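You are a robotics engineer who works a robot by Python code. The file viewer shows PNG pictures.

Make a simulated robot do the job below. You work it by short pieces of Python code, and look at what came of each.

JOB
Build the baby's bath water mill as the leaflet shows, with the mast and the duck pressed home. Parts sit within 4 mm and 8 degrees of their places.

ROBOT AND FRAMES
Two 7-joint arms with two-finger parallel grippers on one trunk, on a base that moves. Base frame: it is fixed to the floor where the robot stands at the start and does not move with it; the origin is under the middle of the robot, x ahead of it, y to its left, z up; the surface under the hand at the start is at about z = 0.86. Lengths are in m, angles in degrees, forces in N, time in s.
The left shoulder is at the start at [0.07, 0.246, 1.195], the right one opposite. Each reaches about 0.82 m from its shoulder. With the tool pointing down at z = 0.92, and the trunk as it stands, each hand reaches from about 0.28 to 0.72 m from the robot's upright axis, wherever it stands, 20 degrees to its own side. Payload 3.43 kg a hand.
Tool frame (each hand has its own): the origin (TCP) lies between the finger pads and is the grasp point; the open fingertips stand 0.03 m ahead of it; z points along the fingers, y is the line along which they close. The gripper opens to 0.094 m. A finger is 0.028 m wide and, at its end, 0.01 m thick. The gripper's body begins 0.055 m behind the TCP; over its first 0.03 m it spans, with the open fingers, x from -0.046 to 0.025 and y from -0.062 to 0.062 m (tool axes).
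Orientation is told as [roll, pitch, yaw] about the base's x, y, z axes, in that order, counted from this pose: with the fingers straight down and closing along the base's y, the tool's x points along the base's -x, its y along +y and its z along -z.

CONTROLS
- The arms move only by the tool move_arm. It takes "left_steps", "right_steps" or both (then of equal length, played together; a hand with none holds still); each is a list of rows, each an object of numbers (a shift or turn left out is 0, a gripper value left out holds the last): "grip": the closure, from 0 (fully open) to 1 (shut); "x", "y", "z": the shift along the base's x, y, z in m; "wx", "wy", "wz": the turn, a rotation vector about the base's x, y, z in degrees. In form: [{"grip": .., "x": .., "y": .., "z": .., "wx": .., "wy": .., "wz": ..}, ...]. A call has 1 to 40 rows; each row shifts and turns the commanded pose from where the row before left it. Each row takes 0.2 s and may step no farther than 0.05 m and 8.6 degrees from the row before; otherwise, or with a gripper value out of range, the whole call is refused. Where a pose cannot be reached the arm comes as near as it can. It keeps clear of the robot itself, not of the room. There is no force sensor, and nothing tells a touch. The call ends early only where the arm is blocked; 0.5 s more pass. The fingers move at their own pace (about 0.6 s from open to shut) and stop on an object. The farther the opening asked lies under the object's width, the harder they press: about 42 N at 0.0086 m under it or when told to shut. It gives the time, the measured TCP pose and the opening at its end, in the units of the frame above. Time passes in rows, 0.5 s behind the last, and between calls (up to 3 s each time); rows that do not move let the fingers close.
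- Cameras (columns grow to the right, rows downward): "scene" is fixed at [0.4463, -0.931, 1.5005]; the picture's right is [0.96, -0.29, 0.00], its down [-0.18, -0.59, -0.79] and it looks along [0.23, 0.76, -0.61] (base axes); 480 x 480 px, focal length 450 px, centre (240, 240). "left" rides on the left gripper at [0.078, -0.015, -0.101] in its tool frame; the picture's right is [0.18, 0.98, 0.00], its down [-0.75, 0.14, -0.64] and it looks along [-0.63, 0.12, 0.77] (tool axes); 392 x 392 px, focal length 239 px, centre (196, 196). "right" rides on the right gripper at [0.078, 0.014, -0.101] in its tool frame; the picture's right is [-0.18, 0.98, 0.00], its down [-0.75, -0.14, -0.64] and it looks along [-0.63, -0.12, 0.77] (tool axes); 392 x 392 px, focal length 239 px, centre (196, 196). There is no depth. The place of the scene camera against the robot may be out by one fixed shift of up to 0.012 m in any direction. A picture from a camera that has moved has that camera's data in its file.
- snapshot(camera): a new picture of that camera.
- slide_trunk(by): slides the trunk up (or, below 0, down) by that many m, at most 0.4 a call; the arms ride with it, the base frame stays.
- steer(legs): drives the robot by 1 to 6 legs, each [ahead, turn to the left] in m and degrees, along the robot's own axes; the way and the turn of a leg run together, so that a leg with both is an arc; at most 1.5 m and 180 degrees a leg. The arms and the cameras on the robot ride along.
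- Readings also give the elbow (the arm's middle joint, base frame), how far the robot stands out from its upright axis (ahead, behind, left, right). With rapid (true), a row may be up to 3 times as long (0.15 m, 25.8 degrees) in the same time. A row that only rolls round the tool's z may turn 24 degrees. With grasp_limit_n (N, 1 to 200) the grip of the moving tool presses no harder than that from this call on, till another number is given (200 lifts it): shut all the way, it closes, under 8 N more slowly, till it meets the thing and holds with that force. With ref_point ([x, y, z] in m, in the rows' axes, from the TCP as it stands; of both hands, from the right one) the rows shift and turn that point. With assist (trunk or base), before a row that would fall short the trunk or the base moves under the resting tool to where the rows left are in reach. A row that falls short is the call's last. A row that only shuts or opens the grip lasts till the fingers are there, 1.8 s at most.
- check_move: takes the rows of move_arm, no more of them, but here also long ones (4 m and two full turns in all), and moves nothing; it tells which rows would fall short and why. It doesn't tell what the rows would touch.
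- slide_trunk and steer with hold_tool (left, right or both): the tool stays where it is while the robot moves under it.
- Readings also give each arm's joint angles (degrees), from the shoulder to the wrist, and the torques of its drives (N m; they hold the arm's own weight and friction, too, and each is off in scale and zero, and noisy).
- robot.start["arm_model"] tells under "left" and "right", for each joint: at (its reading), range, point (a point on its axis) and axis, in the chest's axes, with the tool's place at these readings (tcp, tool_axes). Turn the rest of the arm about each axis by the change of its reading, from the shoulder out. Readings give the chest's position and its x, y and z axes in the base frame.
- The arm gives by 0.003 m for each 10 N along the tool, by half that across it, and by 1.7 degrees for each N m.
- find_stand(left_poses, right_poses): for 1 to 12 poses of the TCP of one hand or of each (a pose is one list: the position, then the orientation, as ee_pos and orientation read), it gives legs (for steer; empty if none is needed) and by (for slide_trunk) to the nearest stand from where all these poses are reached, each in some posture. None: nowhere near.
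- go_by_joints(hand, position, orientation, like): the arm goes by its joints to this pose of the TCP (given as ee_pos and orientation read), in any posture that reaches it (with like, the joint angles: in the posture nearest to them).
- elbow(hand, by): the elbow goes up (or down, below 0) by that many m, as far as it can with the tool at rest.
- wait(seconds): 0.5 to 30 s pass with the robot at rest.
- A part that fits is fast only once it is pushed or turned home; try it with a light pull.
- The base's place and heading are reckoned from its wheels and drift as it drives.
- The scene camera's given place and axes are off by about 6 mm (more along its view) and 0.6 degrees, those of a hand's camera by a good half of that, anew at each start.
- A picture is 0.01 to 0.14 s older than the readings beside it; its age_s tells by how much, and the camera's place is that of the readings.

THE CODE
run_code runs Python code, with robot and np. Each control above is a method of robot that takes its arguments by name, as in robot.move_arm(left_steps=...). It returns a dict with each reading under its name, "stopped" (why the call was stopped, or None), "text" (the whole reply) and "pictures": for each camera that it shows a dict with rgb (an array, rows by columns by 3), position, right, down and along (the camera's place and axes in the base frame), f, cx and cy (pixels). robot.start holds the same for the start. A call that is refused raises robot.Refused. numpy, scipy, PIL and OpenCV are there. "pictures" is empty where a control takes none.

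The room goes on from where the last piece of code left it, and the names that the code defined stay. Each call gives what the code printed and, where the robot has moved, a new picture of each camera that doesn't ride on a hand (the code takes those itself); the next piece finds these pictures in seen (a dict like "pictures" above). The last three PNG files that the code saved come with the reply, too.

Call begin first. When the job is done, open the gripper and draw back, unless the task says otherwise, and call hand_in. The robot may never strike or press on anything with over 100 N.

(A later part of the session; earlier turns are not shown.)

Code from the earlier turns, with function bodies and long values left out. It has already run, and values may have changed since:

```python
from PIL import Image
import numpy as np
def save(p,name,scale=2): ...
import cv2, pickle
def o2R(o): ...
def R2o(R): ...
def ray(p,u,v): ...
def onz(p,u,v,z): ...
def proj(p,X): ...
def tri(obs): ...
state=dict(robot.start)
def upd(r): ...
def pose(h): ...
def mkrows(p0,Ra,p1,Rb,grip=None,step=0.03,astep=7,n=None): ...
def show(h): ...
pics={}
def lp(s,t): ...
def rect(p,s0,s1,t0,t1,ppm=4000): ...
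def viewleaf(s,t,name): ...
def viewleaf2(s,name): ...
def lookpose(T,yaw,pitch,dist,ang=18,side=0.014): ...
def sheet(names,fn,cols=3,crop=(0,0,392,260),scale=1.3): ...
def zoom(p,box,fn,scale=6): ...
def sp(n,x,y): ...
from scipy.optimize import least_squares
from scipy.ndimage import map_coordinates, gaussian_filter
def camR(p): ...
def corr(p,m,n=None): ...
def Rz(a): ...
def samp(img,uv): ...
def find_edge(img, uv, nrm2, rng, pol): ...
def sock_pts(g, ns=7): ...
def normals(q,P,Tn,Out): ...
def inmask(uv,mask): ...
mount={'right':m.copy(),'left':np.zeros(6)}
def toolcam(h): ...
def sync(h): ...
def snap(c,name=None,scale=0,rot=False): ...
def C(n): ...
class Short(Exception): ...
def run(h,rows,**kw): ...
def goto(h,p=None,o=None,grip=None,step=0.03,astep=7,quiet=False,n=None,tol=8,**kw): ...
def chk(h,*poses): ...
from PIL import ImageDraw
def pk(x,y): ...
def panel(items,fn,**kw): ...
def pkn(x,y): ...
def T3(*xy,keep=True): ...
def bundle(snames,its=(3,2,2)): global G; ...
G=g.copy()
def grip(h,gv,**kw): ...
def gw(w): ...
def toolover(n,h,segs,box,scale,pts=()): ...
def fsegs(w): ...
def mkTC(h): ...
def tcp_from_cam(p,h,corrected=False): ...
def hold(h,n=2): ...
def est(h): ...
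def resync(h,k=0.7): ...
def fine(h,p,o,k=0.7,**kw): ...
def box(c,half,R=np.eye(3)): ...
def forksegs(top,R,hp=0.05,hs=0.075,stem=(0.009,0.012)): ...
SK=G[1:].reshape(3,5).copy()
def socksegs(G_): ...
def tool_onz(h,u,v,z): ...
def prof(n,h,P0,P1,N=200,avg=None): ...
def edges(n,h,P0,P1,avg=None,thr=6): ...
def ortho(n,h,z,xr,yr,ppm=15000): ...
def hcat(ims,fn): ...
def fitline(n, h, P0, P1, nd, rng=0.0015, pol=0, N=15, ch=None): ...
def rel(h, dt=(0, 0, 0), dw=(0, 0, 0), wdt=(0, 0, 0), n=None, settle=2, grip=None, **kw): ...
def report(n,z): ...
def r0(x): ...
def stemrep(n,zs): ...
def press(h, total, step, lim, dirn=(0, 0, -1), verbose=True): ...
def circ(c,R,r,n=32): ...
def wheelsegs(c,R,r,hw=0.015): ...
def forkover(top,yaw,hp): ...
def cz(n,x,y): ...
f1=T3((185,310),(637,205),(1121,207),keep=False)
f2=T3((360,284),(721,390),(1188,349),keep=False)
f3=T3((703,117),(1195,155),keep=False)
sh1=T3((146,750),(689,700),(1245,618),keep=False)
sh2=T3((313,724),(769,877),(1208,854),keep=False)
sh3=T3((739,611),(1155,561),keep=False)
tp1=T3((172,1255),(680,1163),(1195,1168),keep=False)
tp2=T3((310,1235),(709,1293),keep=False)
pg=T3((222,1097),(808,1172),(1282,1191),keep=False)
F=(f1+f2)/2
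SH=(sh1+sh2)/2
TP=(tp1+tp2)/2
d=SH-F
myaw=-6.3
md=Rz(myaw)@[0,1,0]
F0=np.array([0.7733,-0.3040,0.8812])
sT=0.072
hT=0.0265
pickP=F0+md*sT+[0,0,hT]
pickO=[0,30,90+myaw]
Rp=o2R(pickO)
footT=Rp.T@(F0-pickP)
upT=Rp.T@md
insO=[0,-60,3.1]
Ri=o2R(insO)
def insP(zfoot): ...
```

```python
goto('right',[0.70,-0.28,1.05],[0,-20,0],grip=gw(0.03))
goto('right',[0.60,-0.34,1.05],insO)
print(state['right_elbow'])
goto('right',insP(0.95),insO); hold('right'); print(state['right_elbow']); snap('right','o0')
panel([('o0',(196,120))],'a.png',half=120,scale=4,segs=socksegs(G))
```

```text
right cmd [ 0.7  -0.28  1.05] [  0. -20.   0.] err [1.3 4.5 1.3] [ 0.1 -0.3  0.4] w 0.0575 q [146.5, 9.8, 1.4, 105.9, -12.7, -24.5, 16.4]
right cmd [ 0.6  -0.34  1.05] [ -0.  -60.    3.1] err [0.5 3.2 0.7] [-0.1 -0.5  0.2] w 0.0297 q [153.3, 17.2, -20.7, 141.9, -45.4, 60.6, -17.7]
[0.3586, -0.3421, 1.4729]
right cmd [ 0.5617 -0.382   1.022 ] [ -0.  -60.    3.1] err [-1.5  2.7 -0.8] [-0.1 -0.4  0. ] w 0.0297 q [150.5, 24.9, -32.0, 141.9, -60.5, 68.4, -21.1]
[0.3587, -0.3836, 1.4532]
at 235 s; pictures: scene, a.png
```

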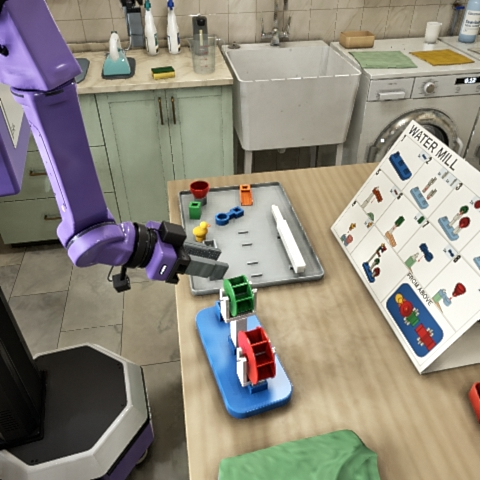

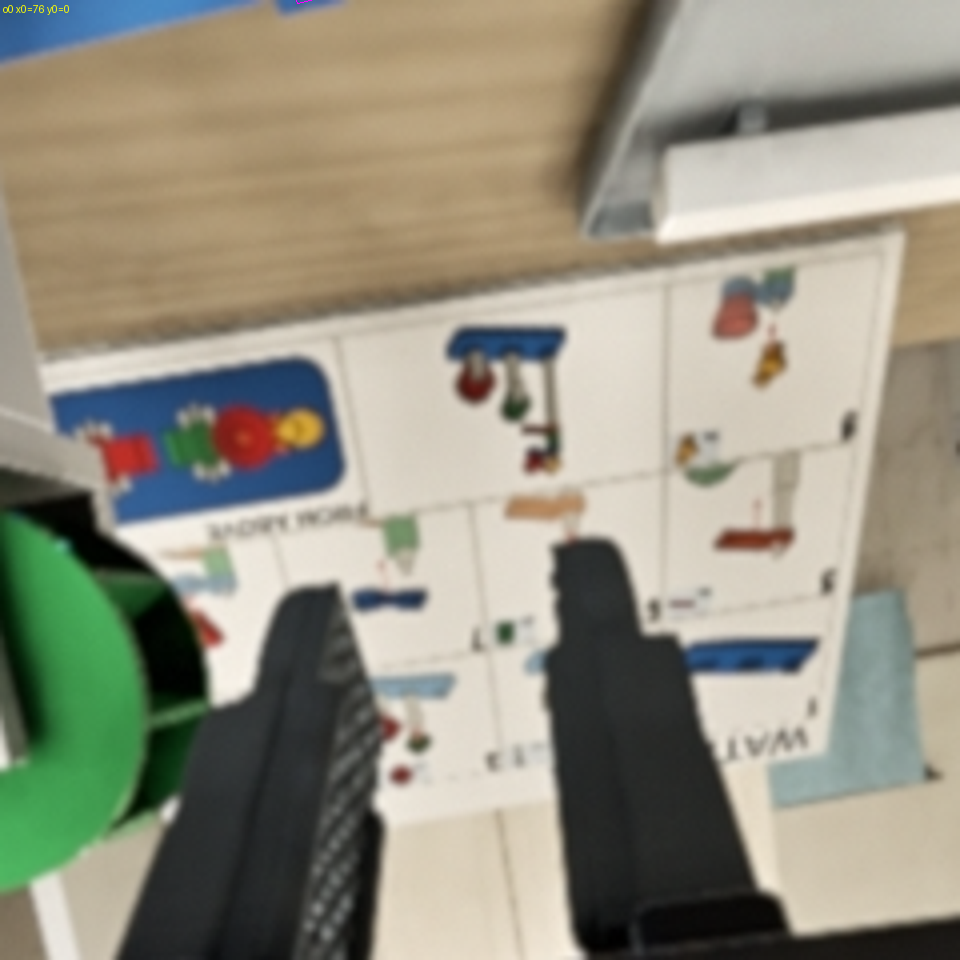

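```python
fine('right',insP(0.905),insO); snap('right','o1'); print(state['right_elbow'],state['trunk travel left (down, up)'])
panel([('o1',(170,60))],'a.png',half=60,scale=7,segs=socksegs(G))
goto('right',insP(0.96),insO,quiet=True)
goto('right',[0.62,-0.33,1.05],insO,quiet=True)
goto('right',[0.72,-0.25,1.05],[0,-15,45],grip=gw(0.05))
fine('right',pickP-0.06*Rp[:,2],pickO); snap('right','o2')
def mastsegs(F,R):
    # R columns: across, across, along
    return box(F+R@[0,0,0.083],np.array([0.01,0.01,0.083]),R)+box(F+R@[0,0,0.199],np.array([0.007,0.007,0.033]),R)
Rm=np.stack([Rz(myaw)@[1,0,0],[0,0,-1],md],1)
panel([('o2',(196,120))],'b.png',half=120,scale=4,segs=mastsegs(F0,Rm))
```

```text
resync [-1.9  2.9  2. ] [-0.02 -0.33  0.2 ]
at [ 0.5616 -0.3821  0.9781] err [-0.  -0.1  1.1] [0.02 0.06 0.14] q [140.2, 31.0, -27.2, 136.6, -60.2, 72.6, -27.1]
[0.3887, -0.4086, 1.411] [-0.82, 0.02]
right cmd [ 0.72 -0.25  1.05] [  0. -15.  45.] err [-1.2 -1.  -0.4] [-0.   0.1  0.3] w 0.0497 q [132.4, 35.2, 27.3, 92.4, -31.7, -53.4, -7.7]
resync [ 0.3  0.4 -0.9] [-0.2   0.2  -0.06]
at [ 0.7848 -0.201   0.96  ] err [0.3 1.6 0.3] [ 0.34 -0.01  0.01] q [96.8, -4.5, 27.2, 36.6, -26.8, -96.3, -24.6]
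at 246 s; pictures: scene, a.png, b.png
```

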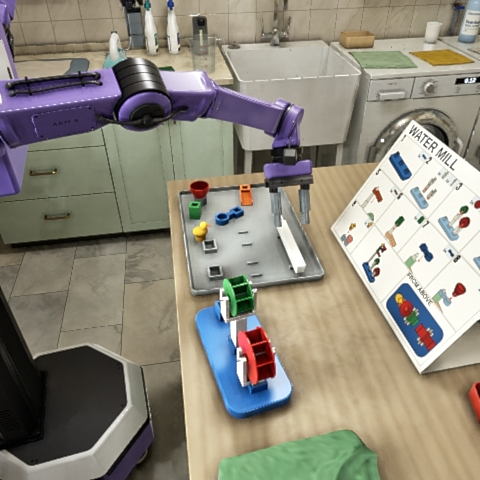

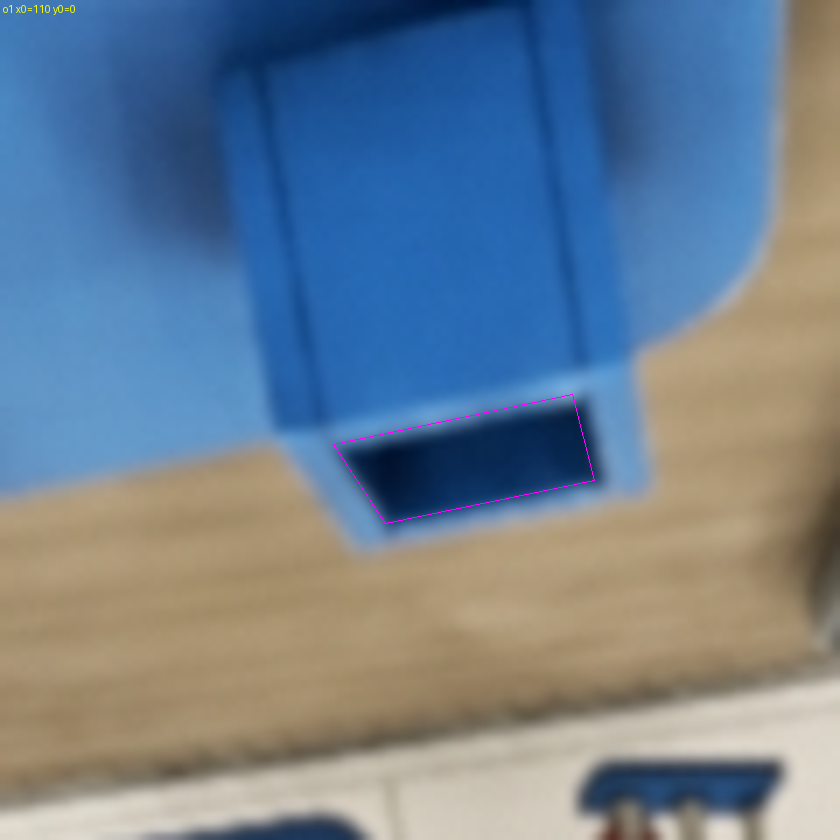

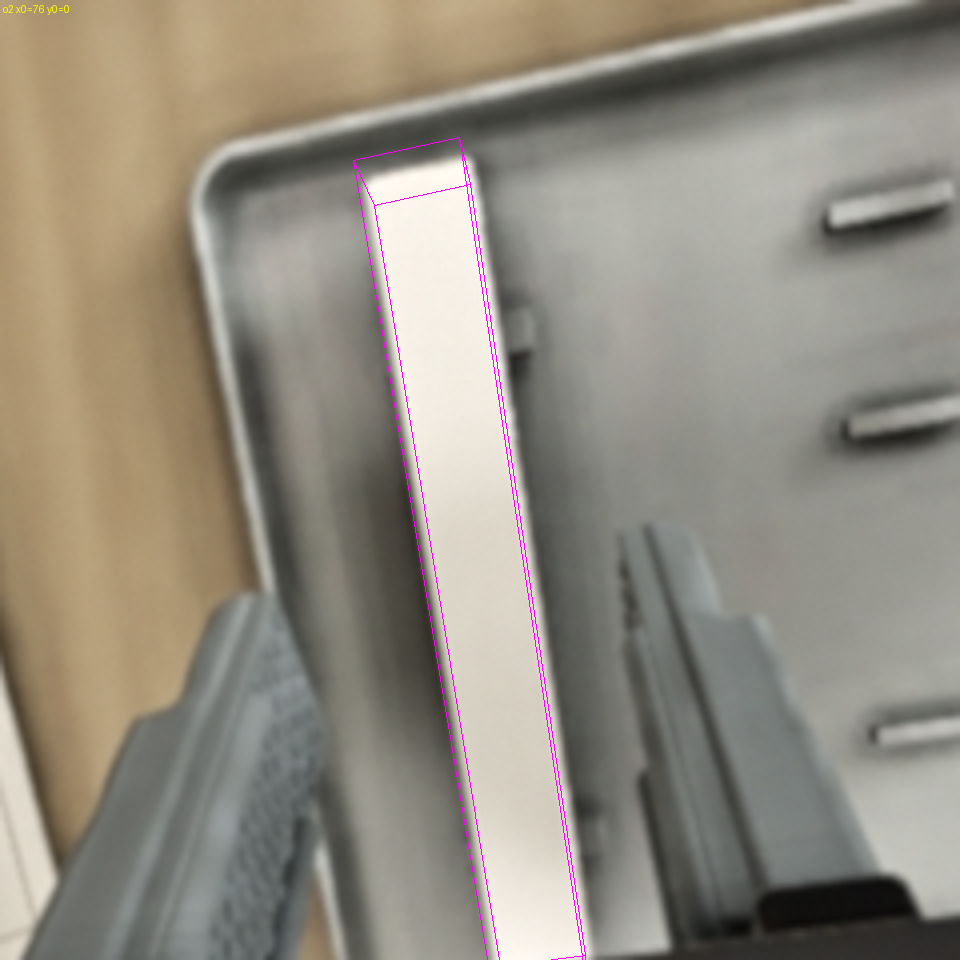

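```python
goto('right',pickP-0.03*Rp[:,2],pickO,quiet=True); hold('right'); snap('right','o3')
Fq=F0+[0,0,0.01]
panel([(n,Fq) for n in ['n0','n3','n4','o2','o3','f3','f5','w2','o0']],'a.png',half=30,scale=8)
```

```text
at 248 s; pictures: scene, a.png
```

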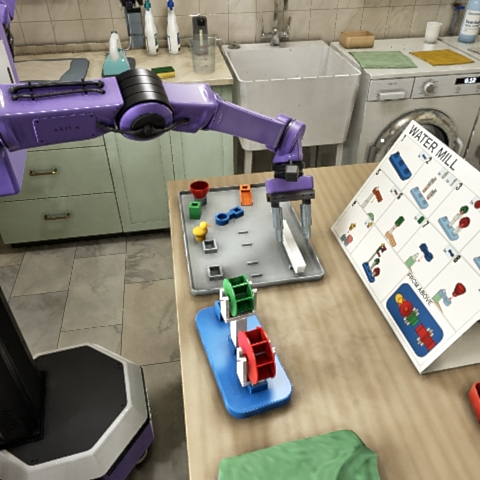

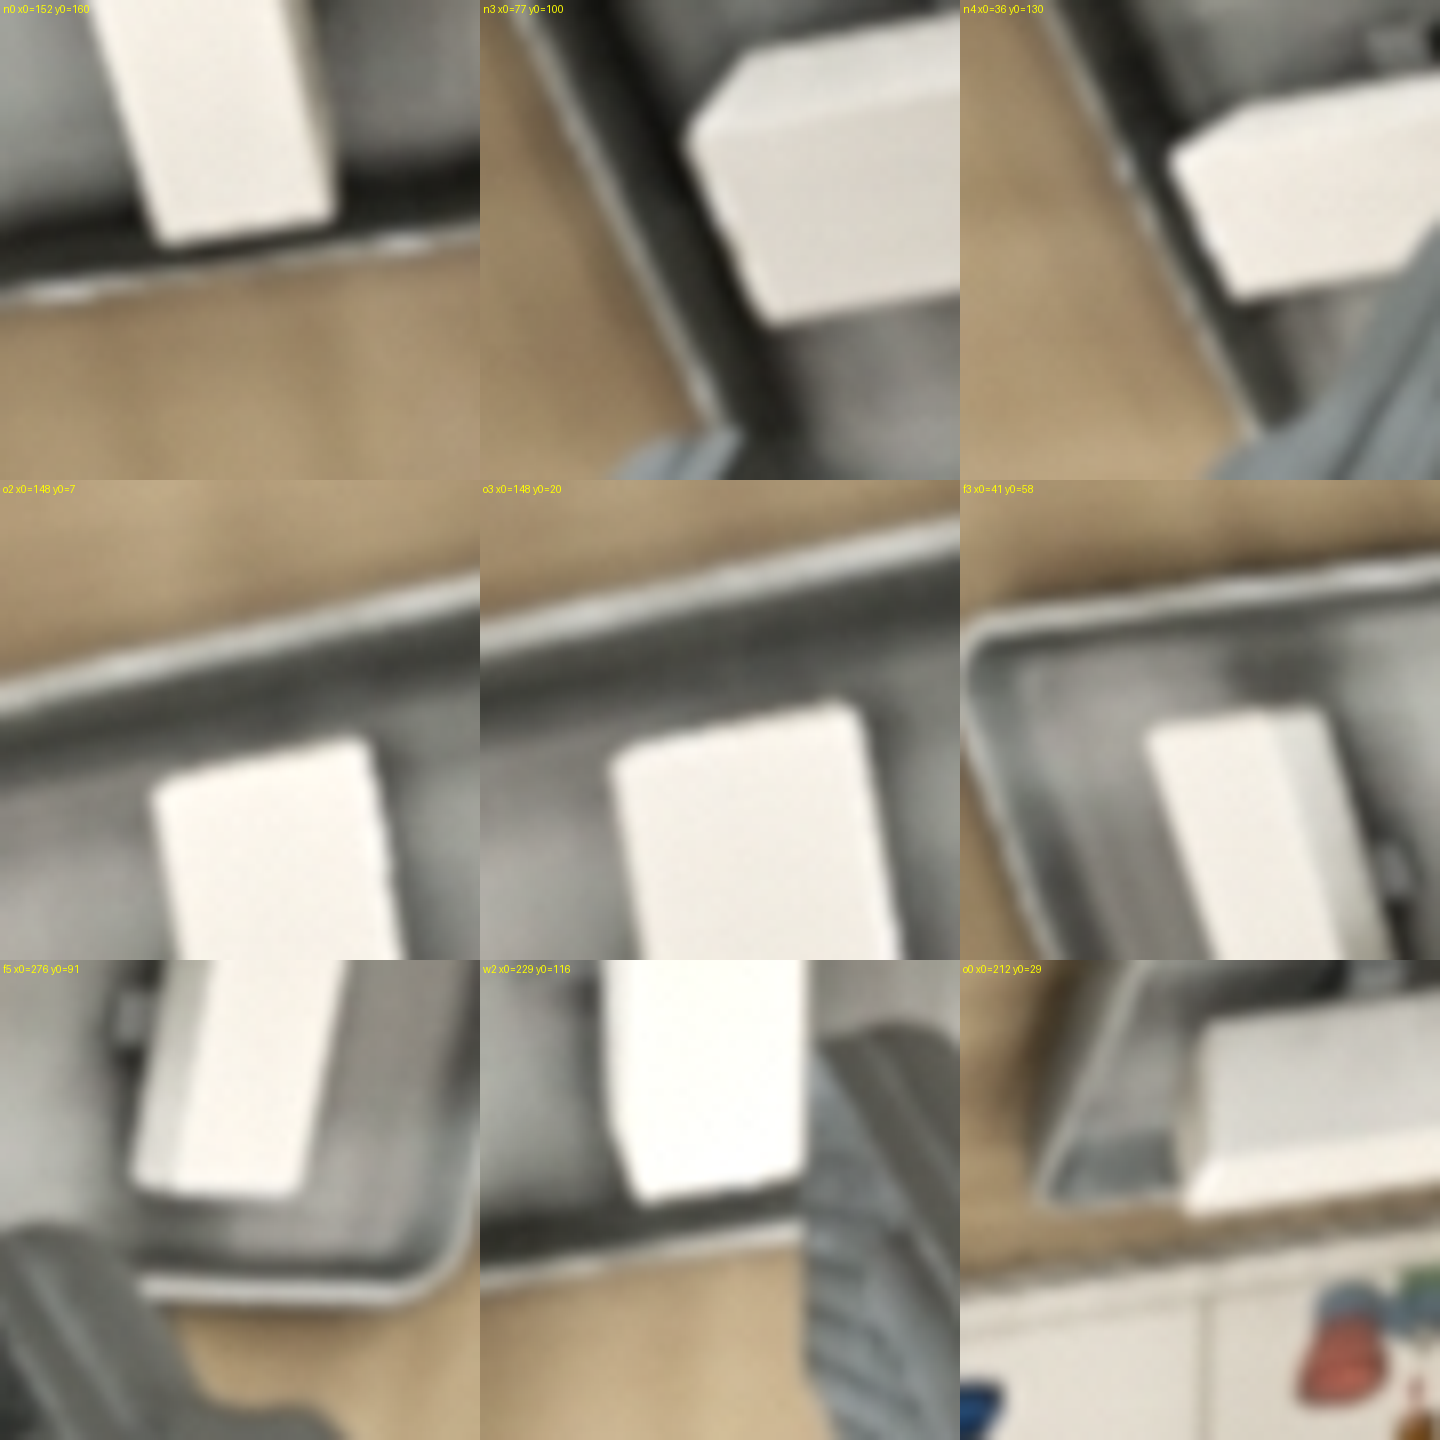

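```python
f1=T3((161,246),(685,141),(1169,159),(364,737),(852,701),(1268,712),(176,1194),(641,1204),(1215,1160),keep=False)
f2=T3((336,220),(769,326),(1236,301),(150,790),(610,757),(1145,730),(298,1198),(1187,1218),keep=False)
f3=T3((751,53),(1243,107),(1320,709),(131,1185),(608,1125),(1208,1022),keep=False)
print(np.linalg.norm(f1-f2),np.linalg.norm(f1-f3))
```

```text
[ 0.7632 -0.3024  0.8899] [(-0.6, -0.7), (0.1, -0.6), (0.5, 0.5), (-1.9, -3.4), (-0.4, 0.4), (0.1, 0.6), (-0.5, 0.2), (-0.7, -0.3), (0.2, 0.1)]
[ 0.7833 -0.3042  0.8903] [(-1.6, -0.6), (0.3, 0.1), (0.4, 0.1), (-1.8, -3.7), (-0.7, 0.5), (0.1, 0.6), (-0.2, -0.2), (-0.1, -0.5)]
[ 0.7629 -0.3018  0.8701] [(-0.6, 0.5), (0.4, 0.8), (0.7, 0.5), (-0.3, -0.4), (-0.2, 0.4), (-0.4, 0.0)]
0.02019990619001019 0.019872999899746297
at 248 s; pictures: none, as the robot has not moved
```

```python
F0=np.array([0.7733,-0.3033,0.880]); pickP=F0+md*sT+[0,0,hT]
fine('right',pickP,pickO,step=0.008,k=0.5); snap('right','o4'); tg,Rg=est('right')
grip('right',1,grasp_limit_n=200); snap('right','o5')
goto('right',pickP+[0,0,0.015],None,step=0.005,quiet=True)
goto('right',pickP+[0,0,0.05],None,step=0.012); hold('right'); snap('right','o6')
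RmT=Rp.T@Rm
ims=[toolover(n,'right',mastsegs(footT,RmT),(130,10,270,250),3.4) for n in['o4','o5','o6']]
hcat(ims,'a.png')
```

```text
resync [ 0.3 -1.2 -0.1] [0.31 0.06 0.04]
at [ 0.7814 -0.2317  0.9059] err [ 0.2  0.  -0.6] [0.27 0.   0.06] q [90.6, -2.8, 24.6, 34.0, -29.9, -89.7, -28.2]
width 0.0189
right cmd [ 0.7812 -0.2317  0.9565] [ 0.  30.  83.7] err [ 2.4 -0.8  1.5] [ 0.2 -0.   0.1] w 0.0189 q [99.6, -0.7, 25.6, 42.9, -28.8, -91.9, -26.3]
at 254 s; pictures: scene, a.png
```

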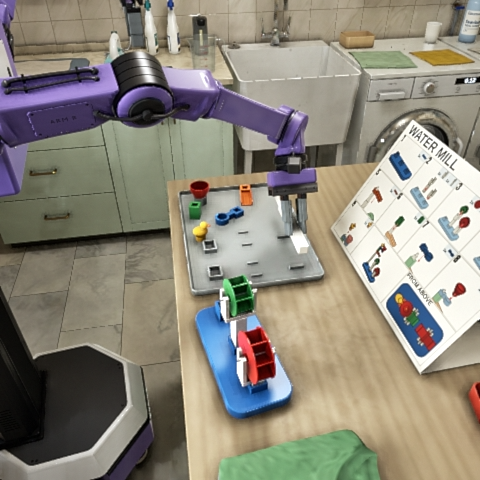

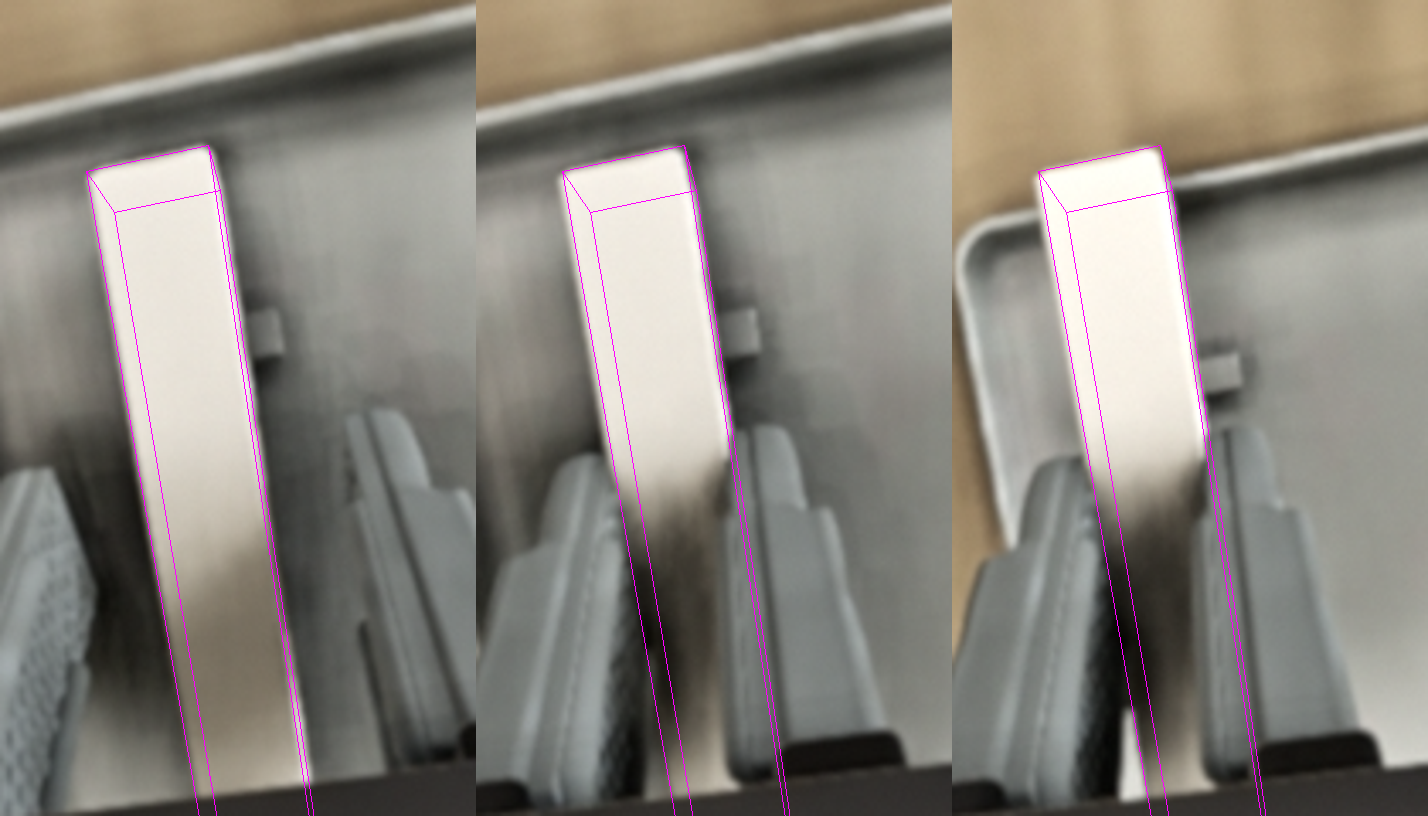

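```python
goto('right',pickP+[-0.02,0,0.10],None,quiet=True)
goto('right',[0.71,-0.25,1.04],[0,-15,45],astep=5,quiet=True)
goto('right',[0.62,-0.31,1.04],insO,astep=5,quiet=True)
goto('right',insP(0.96),insO,step=0.02,quiet=True)
fine('right',insP(0.925),insO,step=0.015); snap('right','o7'); snap('scene','s15')
t,R=tcp_from_cam(pics['o7'],'right')
sg=mastsegs(t+R@footT,R@RmT)+socksegs(G)
panel([('o7',(172,55))],'a.png',half=55,scale=8,segs=sg)
panel([('s15',[0.588,-0.38,1.02])],'b.png',half=80,scale=6,segs=sg)
```

```text
resync [ 1.6 -1.   0.6] [-0.38  0.11 -0.3 ]
at [ 0.5614 -0.381   0.9969] err [-0.3  1.  -0.1] [ 0.14 -0.05  0.25] q [139.0, 19.1, -29.3, 138.9, -61.3, 78.2, -18.8]
at 265 s; pictures: scene, a.png, b.png
```

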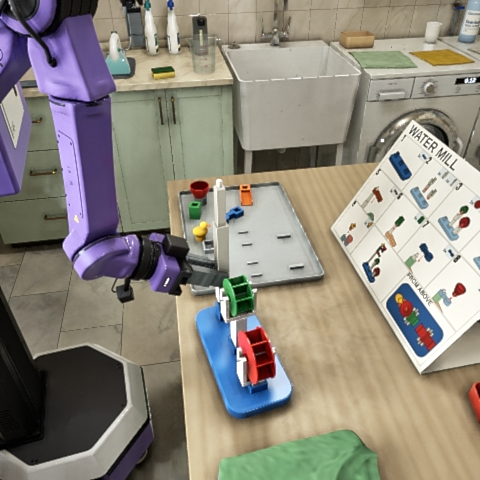

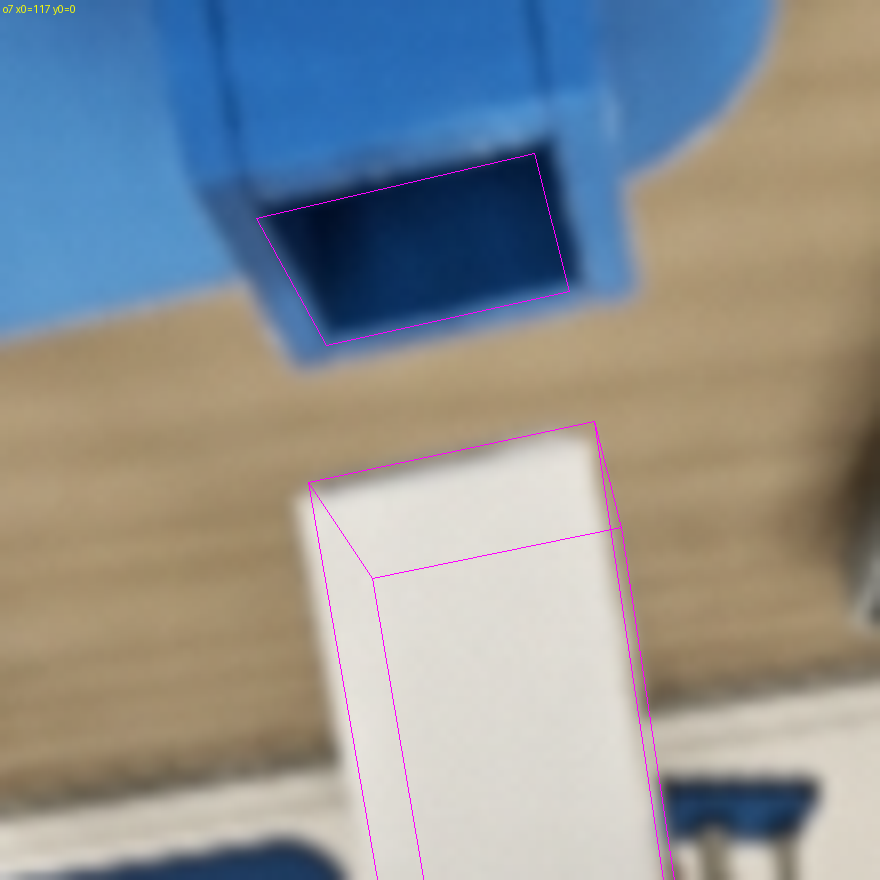

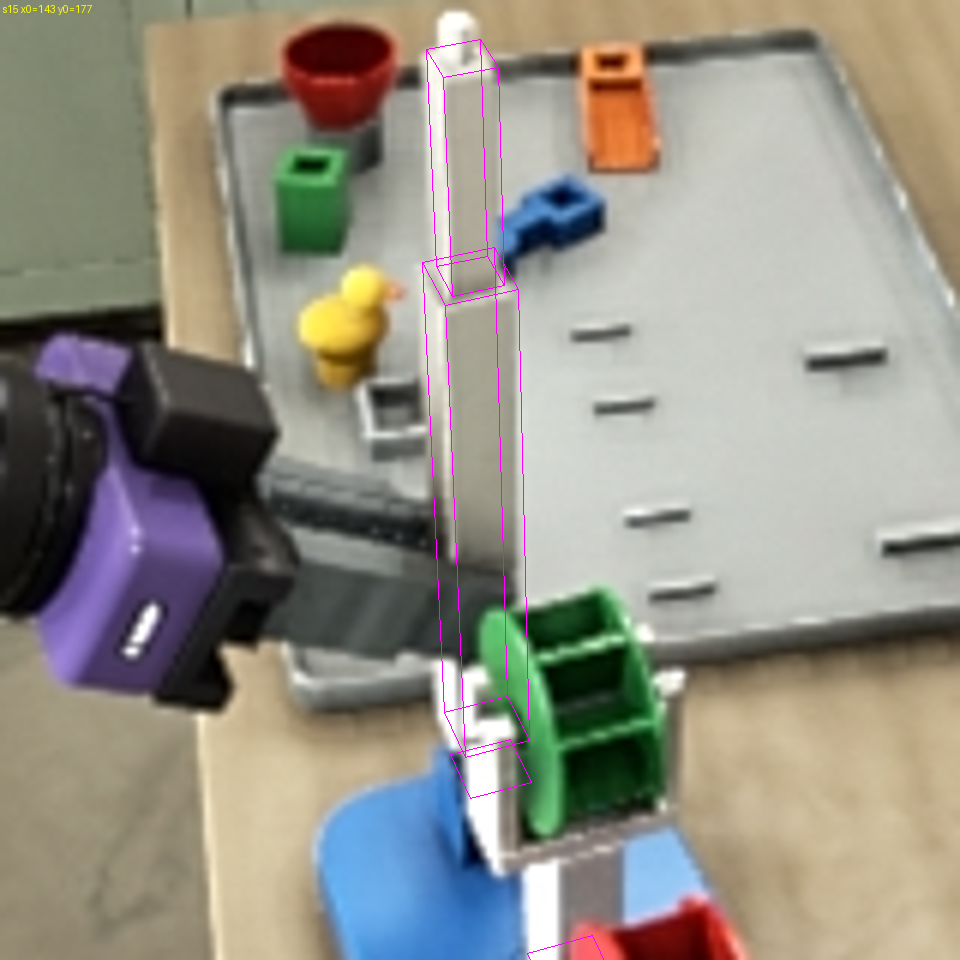

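```python
hold('left'); sync('left'); resync('left',1); show('left')
chk('left',([0.60,0.05,1.15],[0,-20,-60]),([0.60,-0.15,1.05],[0,-35,-87]),([0.605,-0.255,1.0],[0,-35,-87]))
```

```text
resync [0.5 0.3 0.1] [0.01 0.06 0.04]
left [0.5426 0.2504 1.2488] [-0.1, -0.1, -0.1] w 0.094 q [163.5, 53.5, 40.9, 115.3, -14.3, -110.9, 80.1] t 265.2
8 every row is in reach
at 265 s; pictures: scene
```

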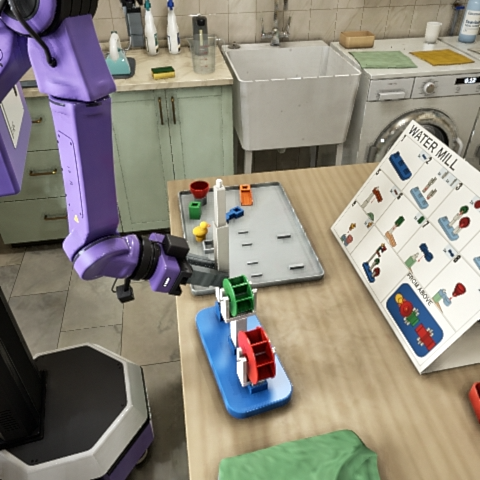

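```python
goto('left',[0.60,0.05,1.15],[0,-20,-60],quiet=True)
goto('left',[0.60,-0.15,1.05],[0,-35,-87]); hold('left'); snap('left','p0')
goto('left',[0.605,-0.255,1.0],[0,-35,-87],step=0.02); hold('left'); snap('left','p1')
print(est('right')[0],state['trunk travel left (down, up)'])
t,R=est('right')
sg=mastsegs(t+R@footT,R@RmT)+socksegs(G)
panel([('p1',(196,196))],'a.png',half=196,scale=2.5)
panel([('p1',SK[0,:3]+[0,0,0.01])],'b.png',half=40,scale=10,segs=sg)
```

```text
left cmd [ 0.6  -0.15  1.05] [ -0. -35. -87.] err [ 0.4  1.4 -1.5] [0.1 0.  0.2] w 0.094 q [96.7, 11.5, 77.7, 91.6, -63.4, -52.0, 2.6]
left cmd [ 0.605 -0.255  1.   ] [ -0. -35. -87.] err [-1.   0.7 -0.4] [0.2 0.  0.2] w 0.094 q [88.6, -10.7, 76.2, 65.7, -63.6, -50.3, -2.0]
[ 0.5614 -0.3815  0.9967] [-0.825, 0.015]
at 273 s; pictures: scene, a.png, b.png
```

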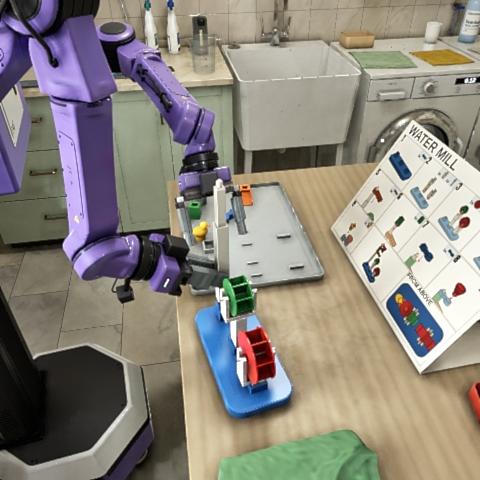

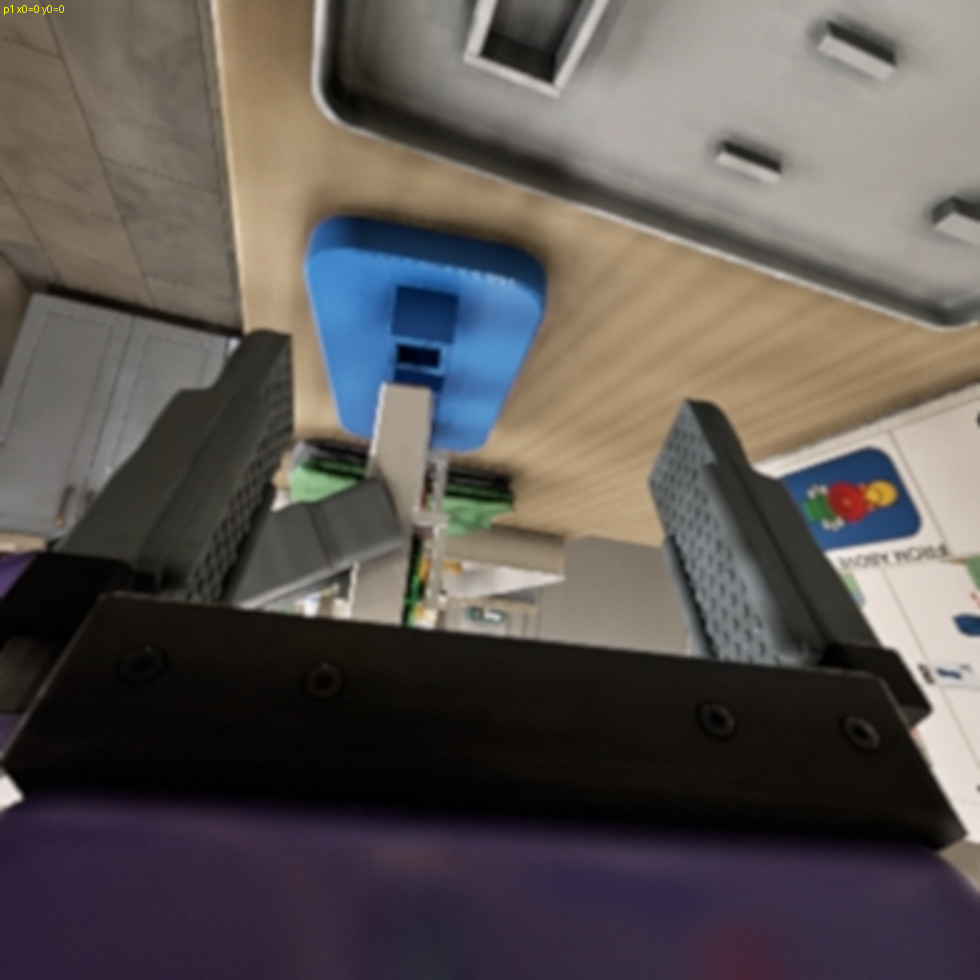

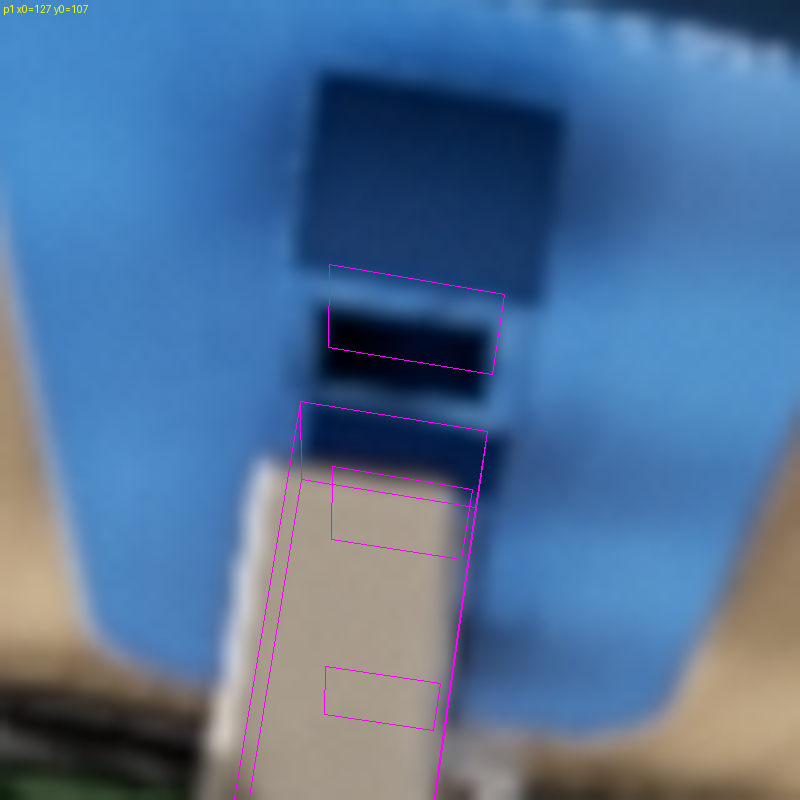

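```python
NZv={}
def C(n):
    p=pics[n] if isinstance(n,str) else n
    h=p.get('hand','right') if 'tcp' in p else 'scene'
    return corr(p,mount[h],NZv.get(n) if isinstance(n,str) else None)
def align_pts(n,pts,st=0.0015,sr=0.002):
    p=pics[n]; h=p.get('hand','right') if 'tcp' in p else 'scene'
    def r(x):
        q=corr(p,mount[h],x); return np.r_[np.concatenate([proj(q,X)-uv for X,uv in pts])/0.3,x[:3]/st,x[3:]/sr]
    so=least_squares(r,np.zeros(6),x_scale=1e-3); NZv[n]=so.x; print(n,'nz',(so.x[:3]*1e3).round(1),np.degrees(so.x[3:]).round(2),'res',(so.fun[:-6]*0.3).round(1))
def align_edges(n,segs,st=0.0015,sr=0.002,rngs=(5,3,2,1.5),thr=6,chan=None,x0=None):
    # segs: (P0,P1,outward dir,polarity[+1 brighter outward, 0 any])
    p=pics[n]; h=p.get('hand','right') if 'tcp' in p else 'scene'; x=np.zeros(6) if x0 is None else x0.copy()
    img=gaussian_filter(p['rgb'].astype(float).mean(2) if chan is None else p['rgb'].astype(float)@np.array(chan),0.6)
    P=[];Tn=[];Out=[];pol=[]
    for a,b,o,pl in segs:
        for t in np.linspace(0.15,0.85,7): P.append(a+(b-a)*t);Tn.append((b-a)/np.linalg.norm(b-a));Out.append(o);pol.append(pl)
    P,Tn,Out,pol=map(np.array,(P,Tn,Out,pol))
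    for rng in rngs:
        q=corr(p,mount[h],x); uv,nn=normals(q,P,Tn,Out); e_=uv.copy(); s_=np.zeros(len(P))
        for pl in(-1,0,1):
            k=pol==pl
            if k.any(): e_[k],s_[k]=find_edge(img,uv[k],nn[k],rng,pl)
        ok=s_>thr
        def r(x):
            return np.r_[(((proj(corr(p,mount[h],x),P)-e_)*nn).sum(1))[ok]/0.6,x[:3]/st,x[3:]/sr]
        so=least_squares(r,x,x_scale=1e-3,loss='soft_l1'); x=so.x
    NZv[n]=x; print(n,'nz',(x[:3]*1e3).round(1),np.degrees(x[3:]).round(2),'used',ok.sum(),'/',len(ok),'rms %.2f'%(np.std(so.fun[:-6])*0.6))
def rectw(n,O,au,av,ur,vr,ppm=15000,g=0.005):
    uu,vv=np.meshgrid(np.arange(ur[0],ur[1],1/ppm),np.arange(vr[1],vr[0],-1/ppm))
    uv=proj(C(n),np.array(O)+uu[...,None]*np.array(au)+vv[...,None]*np.array(av)).astype(np.float32)
    im=Image.fromarray(cv2.remap(pics[n]['rgb'],uv[...,0]-0.5,uv[...,1]-0.5,cv2.INTER_CUBIC)); d=ImageDraw.Draw(im)
    for v in np.arange(np.ceil(vr[0]/g)*g,vr[1],g):
        for u in np.arange(np.ceil(ur[0]/g)*g,ur[1],g):
            a,b=(u-ur[0])*ppm,(vr[1]-v)*ppm; d.line([a-3,b,a+3,b],fill=(255,0,255));d.line([a,b-3,a,b+3],fill=(255,0,255))
        d.text((0,(vr[1]-v)*ppm),'%d'%round(v*1e3),fill=(255,255,0))
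    for u in np.arange(np.ceil(ur[0]/g)*g,ur[1],g): d.text(((u-ur[0])*ppm,im.height-12),'%d'%round(u*1e3),fill=(255,255,0))
    d.text((30,2),n,fill=(255,0,255)); return im
def edw(n,O,au,av,ur,v,dv=0.001,thr=20,label=''):
    N=int((ur[1]-ur[0])/1e-4)+1; us=np.linspace(*ur,N); pr=0
    for k in np.linspace(-1,1,7):
        uv=proj(C(n),np.array(O)+us[:,None]*np.array(au)+(v+k*dv)*np.array(av)); pr=pr+np.stack([samp(pics[n]['rgb'][...,c].astype(float),uv) for c in range(3)],1)/7
    gr=np.gradient(gaussian_filter(pr,(1.5,0)),axis=0)*10; g=np.linalg.norm(gr,axis=1)
    out=[(us[i]*1e3,g[i]*np.sign(gr[i].sum())) for i in range(2,N-2) if g[i]>thr and g[i]>=g[i-1] and g[i]>g[i+1]]
    print(n,label,'at %.0f:'%(v*1e3),' '.join('%.1f(%+d)'%o for o in out)); return out
Rb=Rz(3.1); bx,by,bz=Rb.T; M0=SK[0,:3].copy()
def holesegs(c,a,b):
    V=lambda i,j:c+Rb@[i*a,j*b,0]
    return [(V(1,-1),V(1,1),bx,1),(V(-1,-1),V(-1,1),-bx,1),(V(-1,1),V(1,1),by,1),(V(-1,-1),V(1,-1),-by,1)]
align_edges('p1',holesegs(M0,0.0098,0.0098),st=0.003,sr=0.006)
align_edges('o7',holesegs(M0,0.0101,0.0101))
def mastview(nl,nr,zf):
    hcat([rectw(nl,M0+by*0.01,bx,bz,(-0.022,0.022),(-0.025,0.04)),rectw(nr,M0-bx*0.01,by,bz,(-0.022,0.022),(-0.025,0.04))],'a.png')
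    for n,O,au in((nl,M0+by*0.01,bx),(nr,M0-bx*0.01,by)):
        edw(n,O,au,bz,(-0.02,0.02),zf+0.005,label='mast'); edw(n,O,au,bz,(-0.02,0.02),zf+0.03,label='mast')
        edw(n,O,bz,au,(-0.005,zf+0.01),0,0.004,label='z')
    edw(nl,M0+by*0.0145,bx,bz,(-0.02,0.02),-0.008,0.003,thr=12,label='socket wall');edw(nr,M0-bx*0.0145,by,bz,(-0.02,0.02),-0.006,0.003,thr=12,label='socket wall')
mastview('p1','o7',0.02)
```

```text
p1 nz [ 0.4  5.  -2. ] [-0.03 -0.03 -0.  ] used 28 / 28 rms 0.22
o7 nz [-1.2 -0.7  0.9] [-0.   -0.05 -0.01] used 28 / 28 rms 0.17
p1 mast at 25: -13.7(+73) -11.4(-44) 8.1(-41) 9.8(-29) 12.6(+31)
p1 mast at 50: -13.6(+120) -11.2(-53) 9.4(-22) 19.6(-25)
p1 z at 0: -3.2(+36) 0.6(-63) 9.3(+45) 12.6(-31) 19.9(+68)
o7 mast at 25: -11.2(+108) 9.8(-92)
o7 mast at 50: -19.8(+25) -18.5(-31) -17.3(+33) -14.4(-100) -12.2(+170) 9.9(-25) 12.4(-131) 14.0(+47) 15.4(+109) 17.9(-135) 19.4(+131)
o7 z at 0: -1.8(-22) 0.1(-113) 8.9(+93) 10.3(+81) 17.4(-22) 18.5(+101)
p1 socket wall at -8: -13.0(-33) 14.5(+32)
o7 socket wall at -6: -14.0(-24) -10.7(-37) -9.5(+36) 10.0(-34) 11.1(+36) 14.5(+12)
at 273 s; pictures: a.png
```

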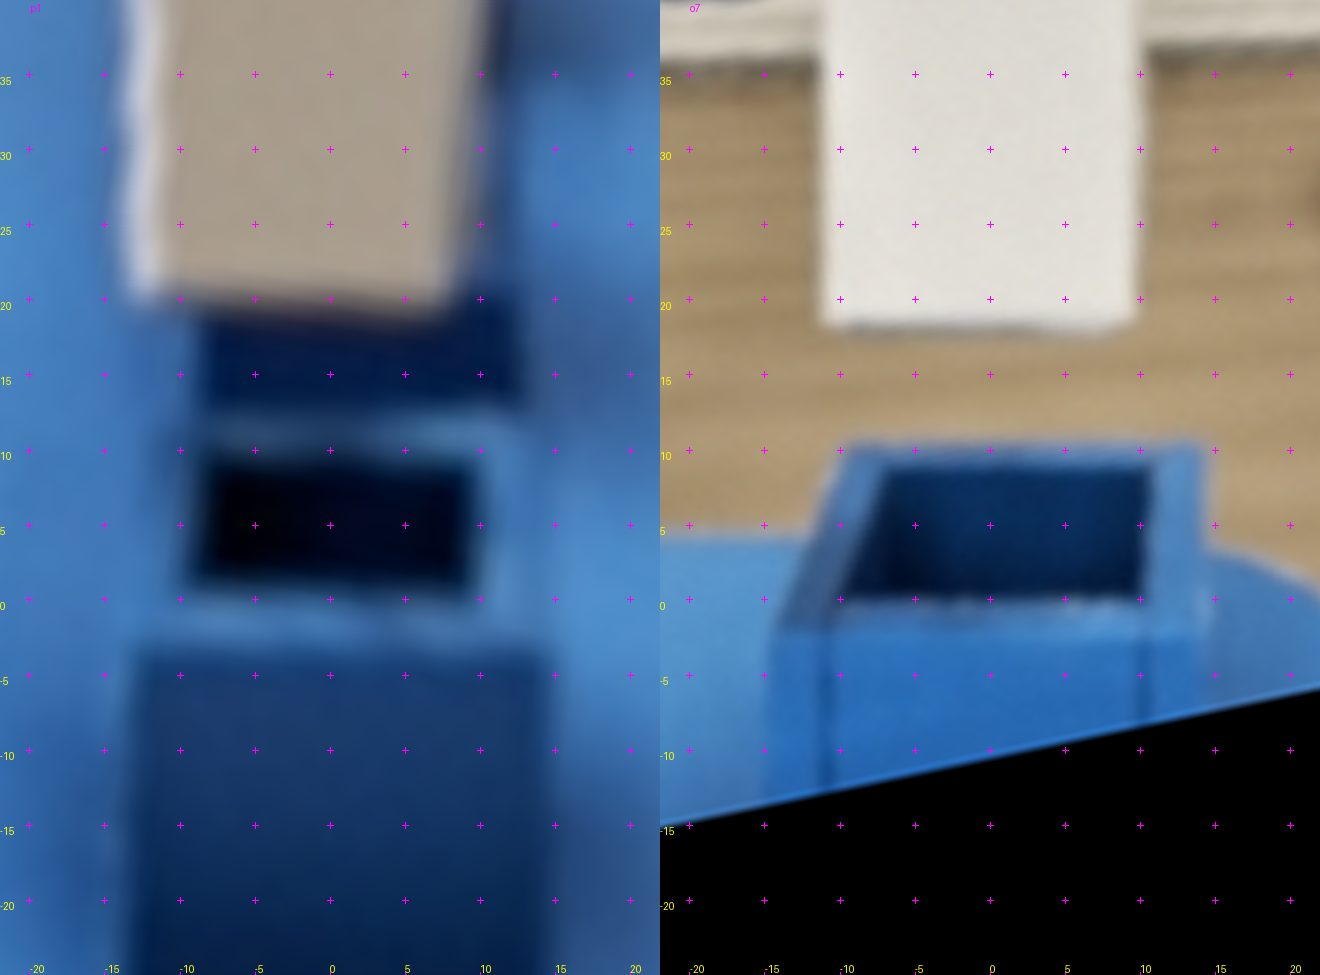

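```python
rel('right',wdt=bx*2.8+by*0.9-bz*15.5)
snap('left','p2');snap('right','o8')
NZv['p2']=NZv['p1']+np.r_[pics['p1']['position']-pics['p2']['position'],0,0,0]
print(pics['p1']['position']-pics['p2']['position'])
def wallsegs_r():
    # seen from -x: near wall's outer vertical edges, near inner rim edge, wall foot
    V=lambda x,y,z:M0+Rb@[x,y,z]
    return [(V(-0.0145,-0.0143,-0.02),V(-0.0145,-0.0143,0),-by,0),(V(-0.0145,0.0143,-0.02),V(-0.0145,0.0143,0),by,0),(V(-0.0101,-0.01,0),V(-0.0101,0.01,0),-bx,1),(V(-0.014,0.0143,0),V(0.014,0.0143,0),by,0)]
align_edges('o8',wallsegs_r(),thr=3,rngs=(3,2,1.5))
mastview('p2','o8',0.004)
```

```text
cmd [ 0.5644 -0.381   0.9815] est [ 0.5645 -0.3808  0.982 ] err [0.1 0.2 0.5] [ 0.17 -0.05  0.24] w 0.0189
[-0.0002 -0.0003  0.    ]
o8 nz [-4.1 -0.4  1.1] [-0.03 -0.    0.04] used 27 / 28 rms 0.43
p2 mast at 9: -12.9(-32) -11.0(+96) -8.8(-52) 10.8(-56) 14.2(+25)
p2 mast at 34: -10.6(+84) -8.4(-51) 10.8(-64)
p2 z at 0: -3.3(+21) 0.7(-53) 4.1(+76)
o8 mast at 9: -10.4(+104) 10.3(-102)
o8 mast at 34: -12.1(+162) -10.3(-20) 11.3(-151)
o8 z at 0: -1.6(-61) -0.0(-70) 4.2(+193)
p2 socket wall at -8: -13.1(-37) 14.3(+30)
o8 socket wall at -6: -14.2(-50) -10.9(-36) -9.8(+34) 9.9(-37) 11.0(+37) 14.7(+31)
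at 274 s; pictures: scene, a.png
```

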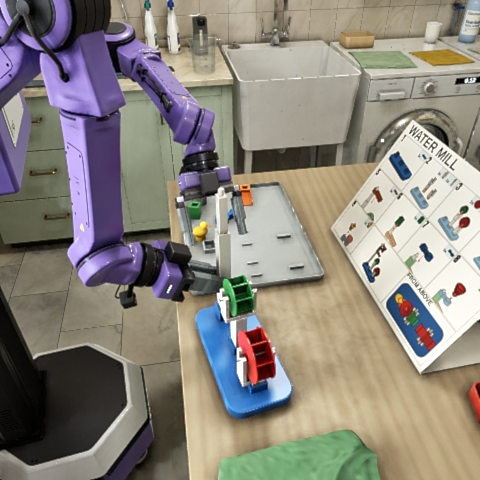

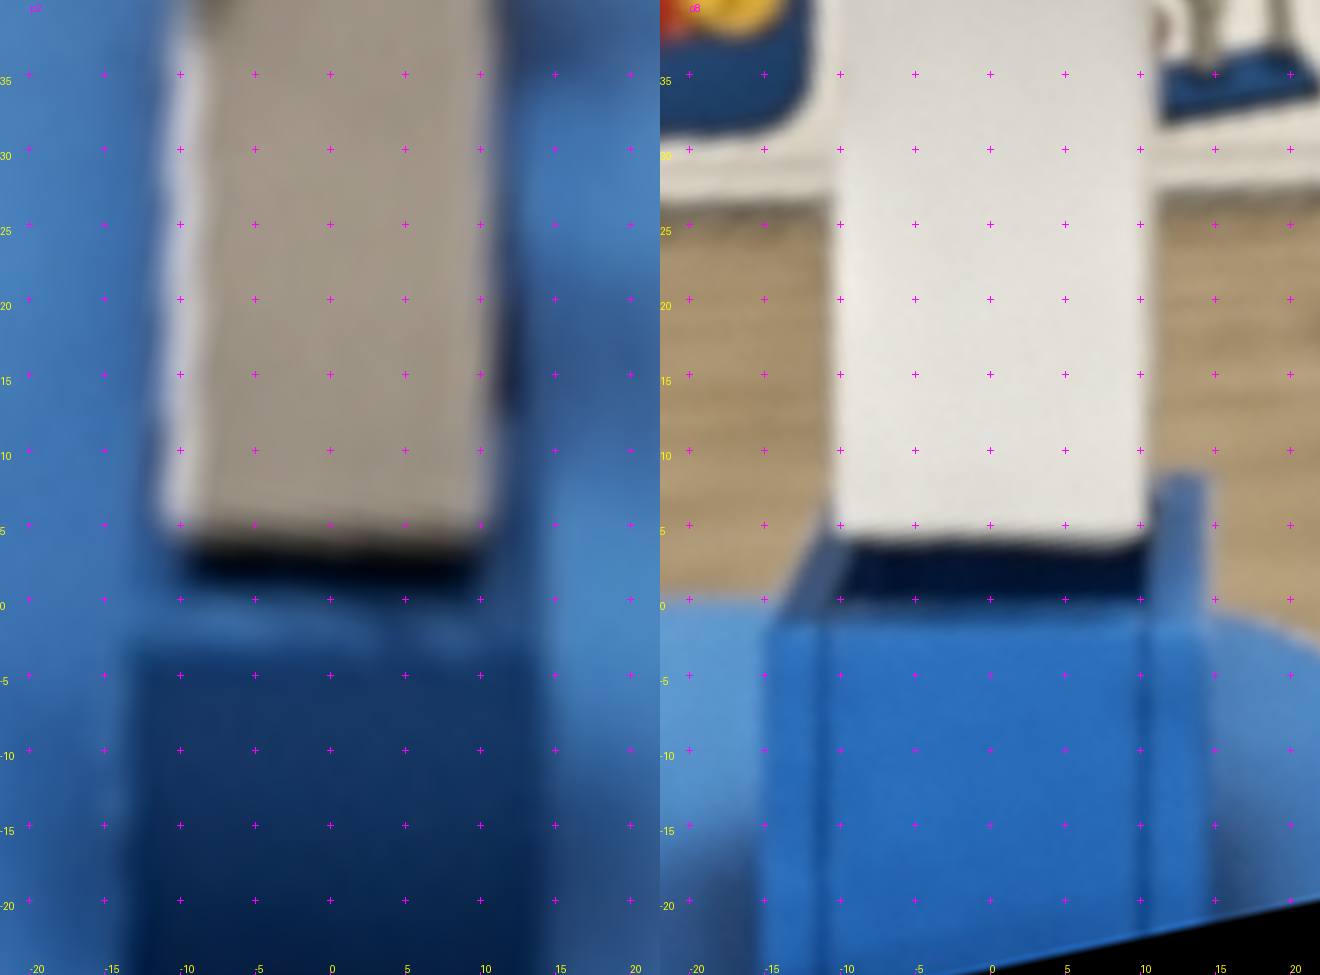

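```python
press('right',32,2.5,3.2)
snap('left','p3');snap('right','o9')
NZv['p3']=NZv['p1']+np.r_[pics['p1']['position']-pics['p3']['position'],0,0,0]
panel([('p3',SK[0,:3]+[0,0,0.01]),('o9',(180,100))],'a.png',half=70,scale=5)
print('foot z',(est('right')[0]+est('right')[1]@footT)[2]+0.0019)
```

```text
done 2.5 est [ 0.565  -0.3791  0.9793] lag 0.3 [0.1 0.  0.2] [9.65, -3.14, 0.08, -1.18, -0.01, 0.71, -0.06] 0.0189
done 5.0 est [ 0.5637 -0.3802  0.9774] lag 0.9 [ 0.2 -0.1  0.2] [9.1, -3.17, 0.17, -0.83, -0.24, 0.48, -0.06] 0.0189
done 7.5 est [ 0.5632 -0.3805  0.9741] lag 0.1 [-0.  -0.1  0. ] [9.55, -4.0, 0.25, 0.39, -0.45, 0.19, 0.08] 0.0189
done 10.0 est [ 0.5639 -0.3805  0.973 ] lag 1.5 [ 0.1 -0.2  0.1] [8.79, -2.96, -0.28, 0.0, -0.35, 0.16, 0.03] 0.0189
done 12.5 est [ 0.5643 -0.3803  0.9687] lag -0.3 [-0.  -0.2  0.1] [9.33, -3.12, 0.37, 0.21, -0.6, 0.1, 0.08] 0.0189
done 15.0 est [ 0.5641 -0.3804  0.9685] lag 2.0 [-0.1 -0.2  0.1] [9.28, -3.36, 0.76, 0.52, -0.63, 0.06, 0.09] 0.0189
done 17.5 est [ 0.5635 -0.3812  0.9657] lag 1.7 [ 0.1 -0.   0.2] [9.99, -3.44, -0.16, -0.51, -0.24, 0.38, 0.04] 0.0189
done 20.0 est [ 0.5641 -0.3797  0.9624] lag 0.9 [ 0.1 -0.   0.2] [9.93, -3.91, 0.1, -0.83, -0.01, 0.5, 0.02] 0.0189
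done 22.5 est [ 0.5642 -0.3798  0.9606] lag 1.6 [ 0.2 -0.2  0.2] [9.33, -3.5, -0.41, 0.2, -0.13, 0.37, -0.02] 0.0189
done 25.0 est [ 0.5638 -0.3807  0.9564] lag -0.1 [ 0.1 -0.5  0.1] [8.46, -2.83, -0.57, 1.0, -0.32, -0.15, 0.04] 0.0189
done 27.5 est [ 0.5637 -0.3797  0.9544] lag 0.4 [ 0.1 -0.3  0.1] [9.22, -2.94, -0.48, 0.16, -0.2, 0.14, 0.0] 0.0189
done 30.0 est [ 0.5635 -0.3812  0.9527] lag 1.2 [ 0.1 -0.3  0.2] [9.02, -2.69, -0.48, 0.57, -0.24, 0.25, -0.03] 0.0189
done 32.0 est [ 0.5635 -0.3812  0.9533] lag 3.8 [ 0.1 -0.4  0.3] [6.71, -2.7, -0.79, 2.31, -0.44, -0.92, 0.01] 0.0189
foot z 0.8834441065427139
at 284 s; pictures: scene, a.png
```

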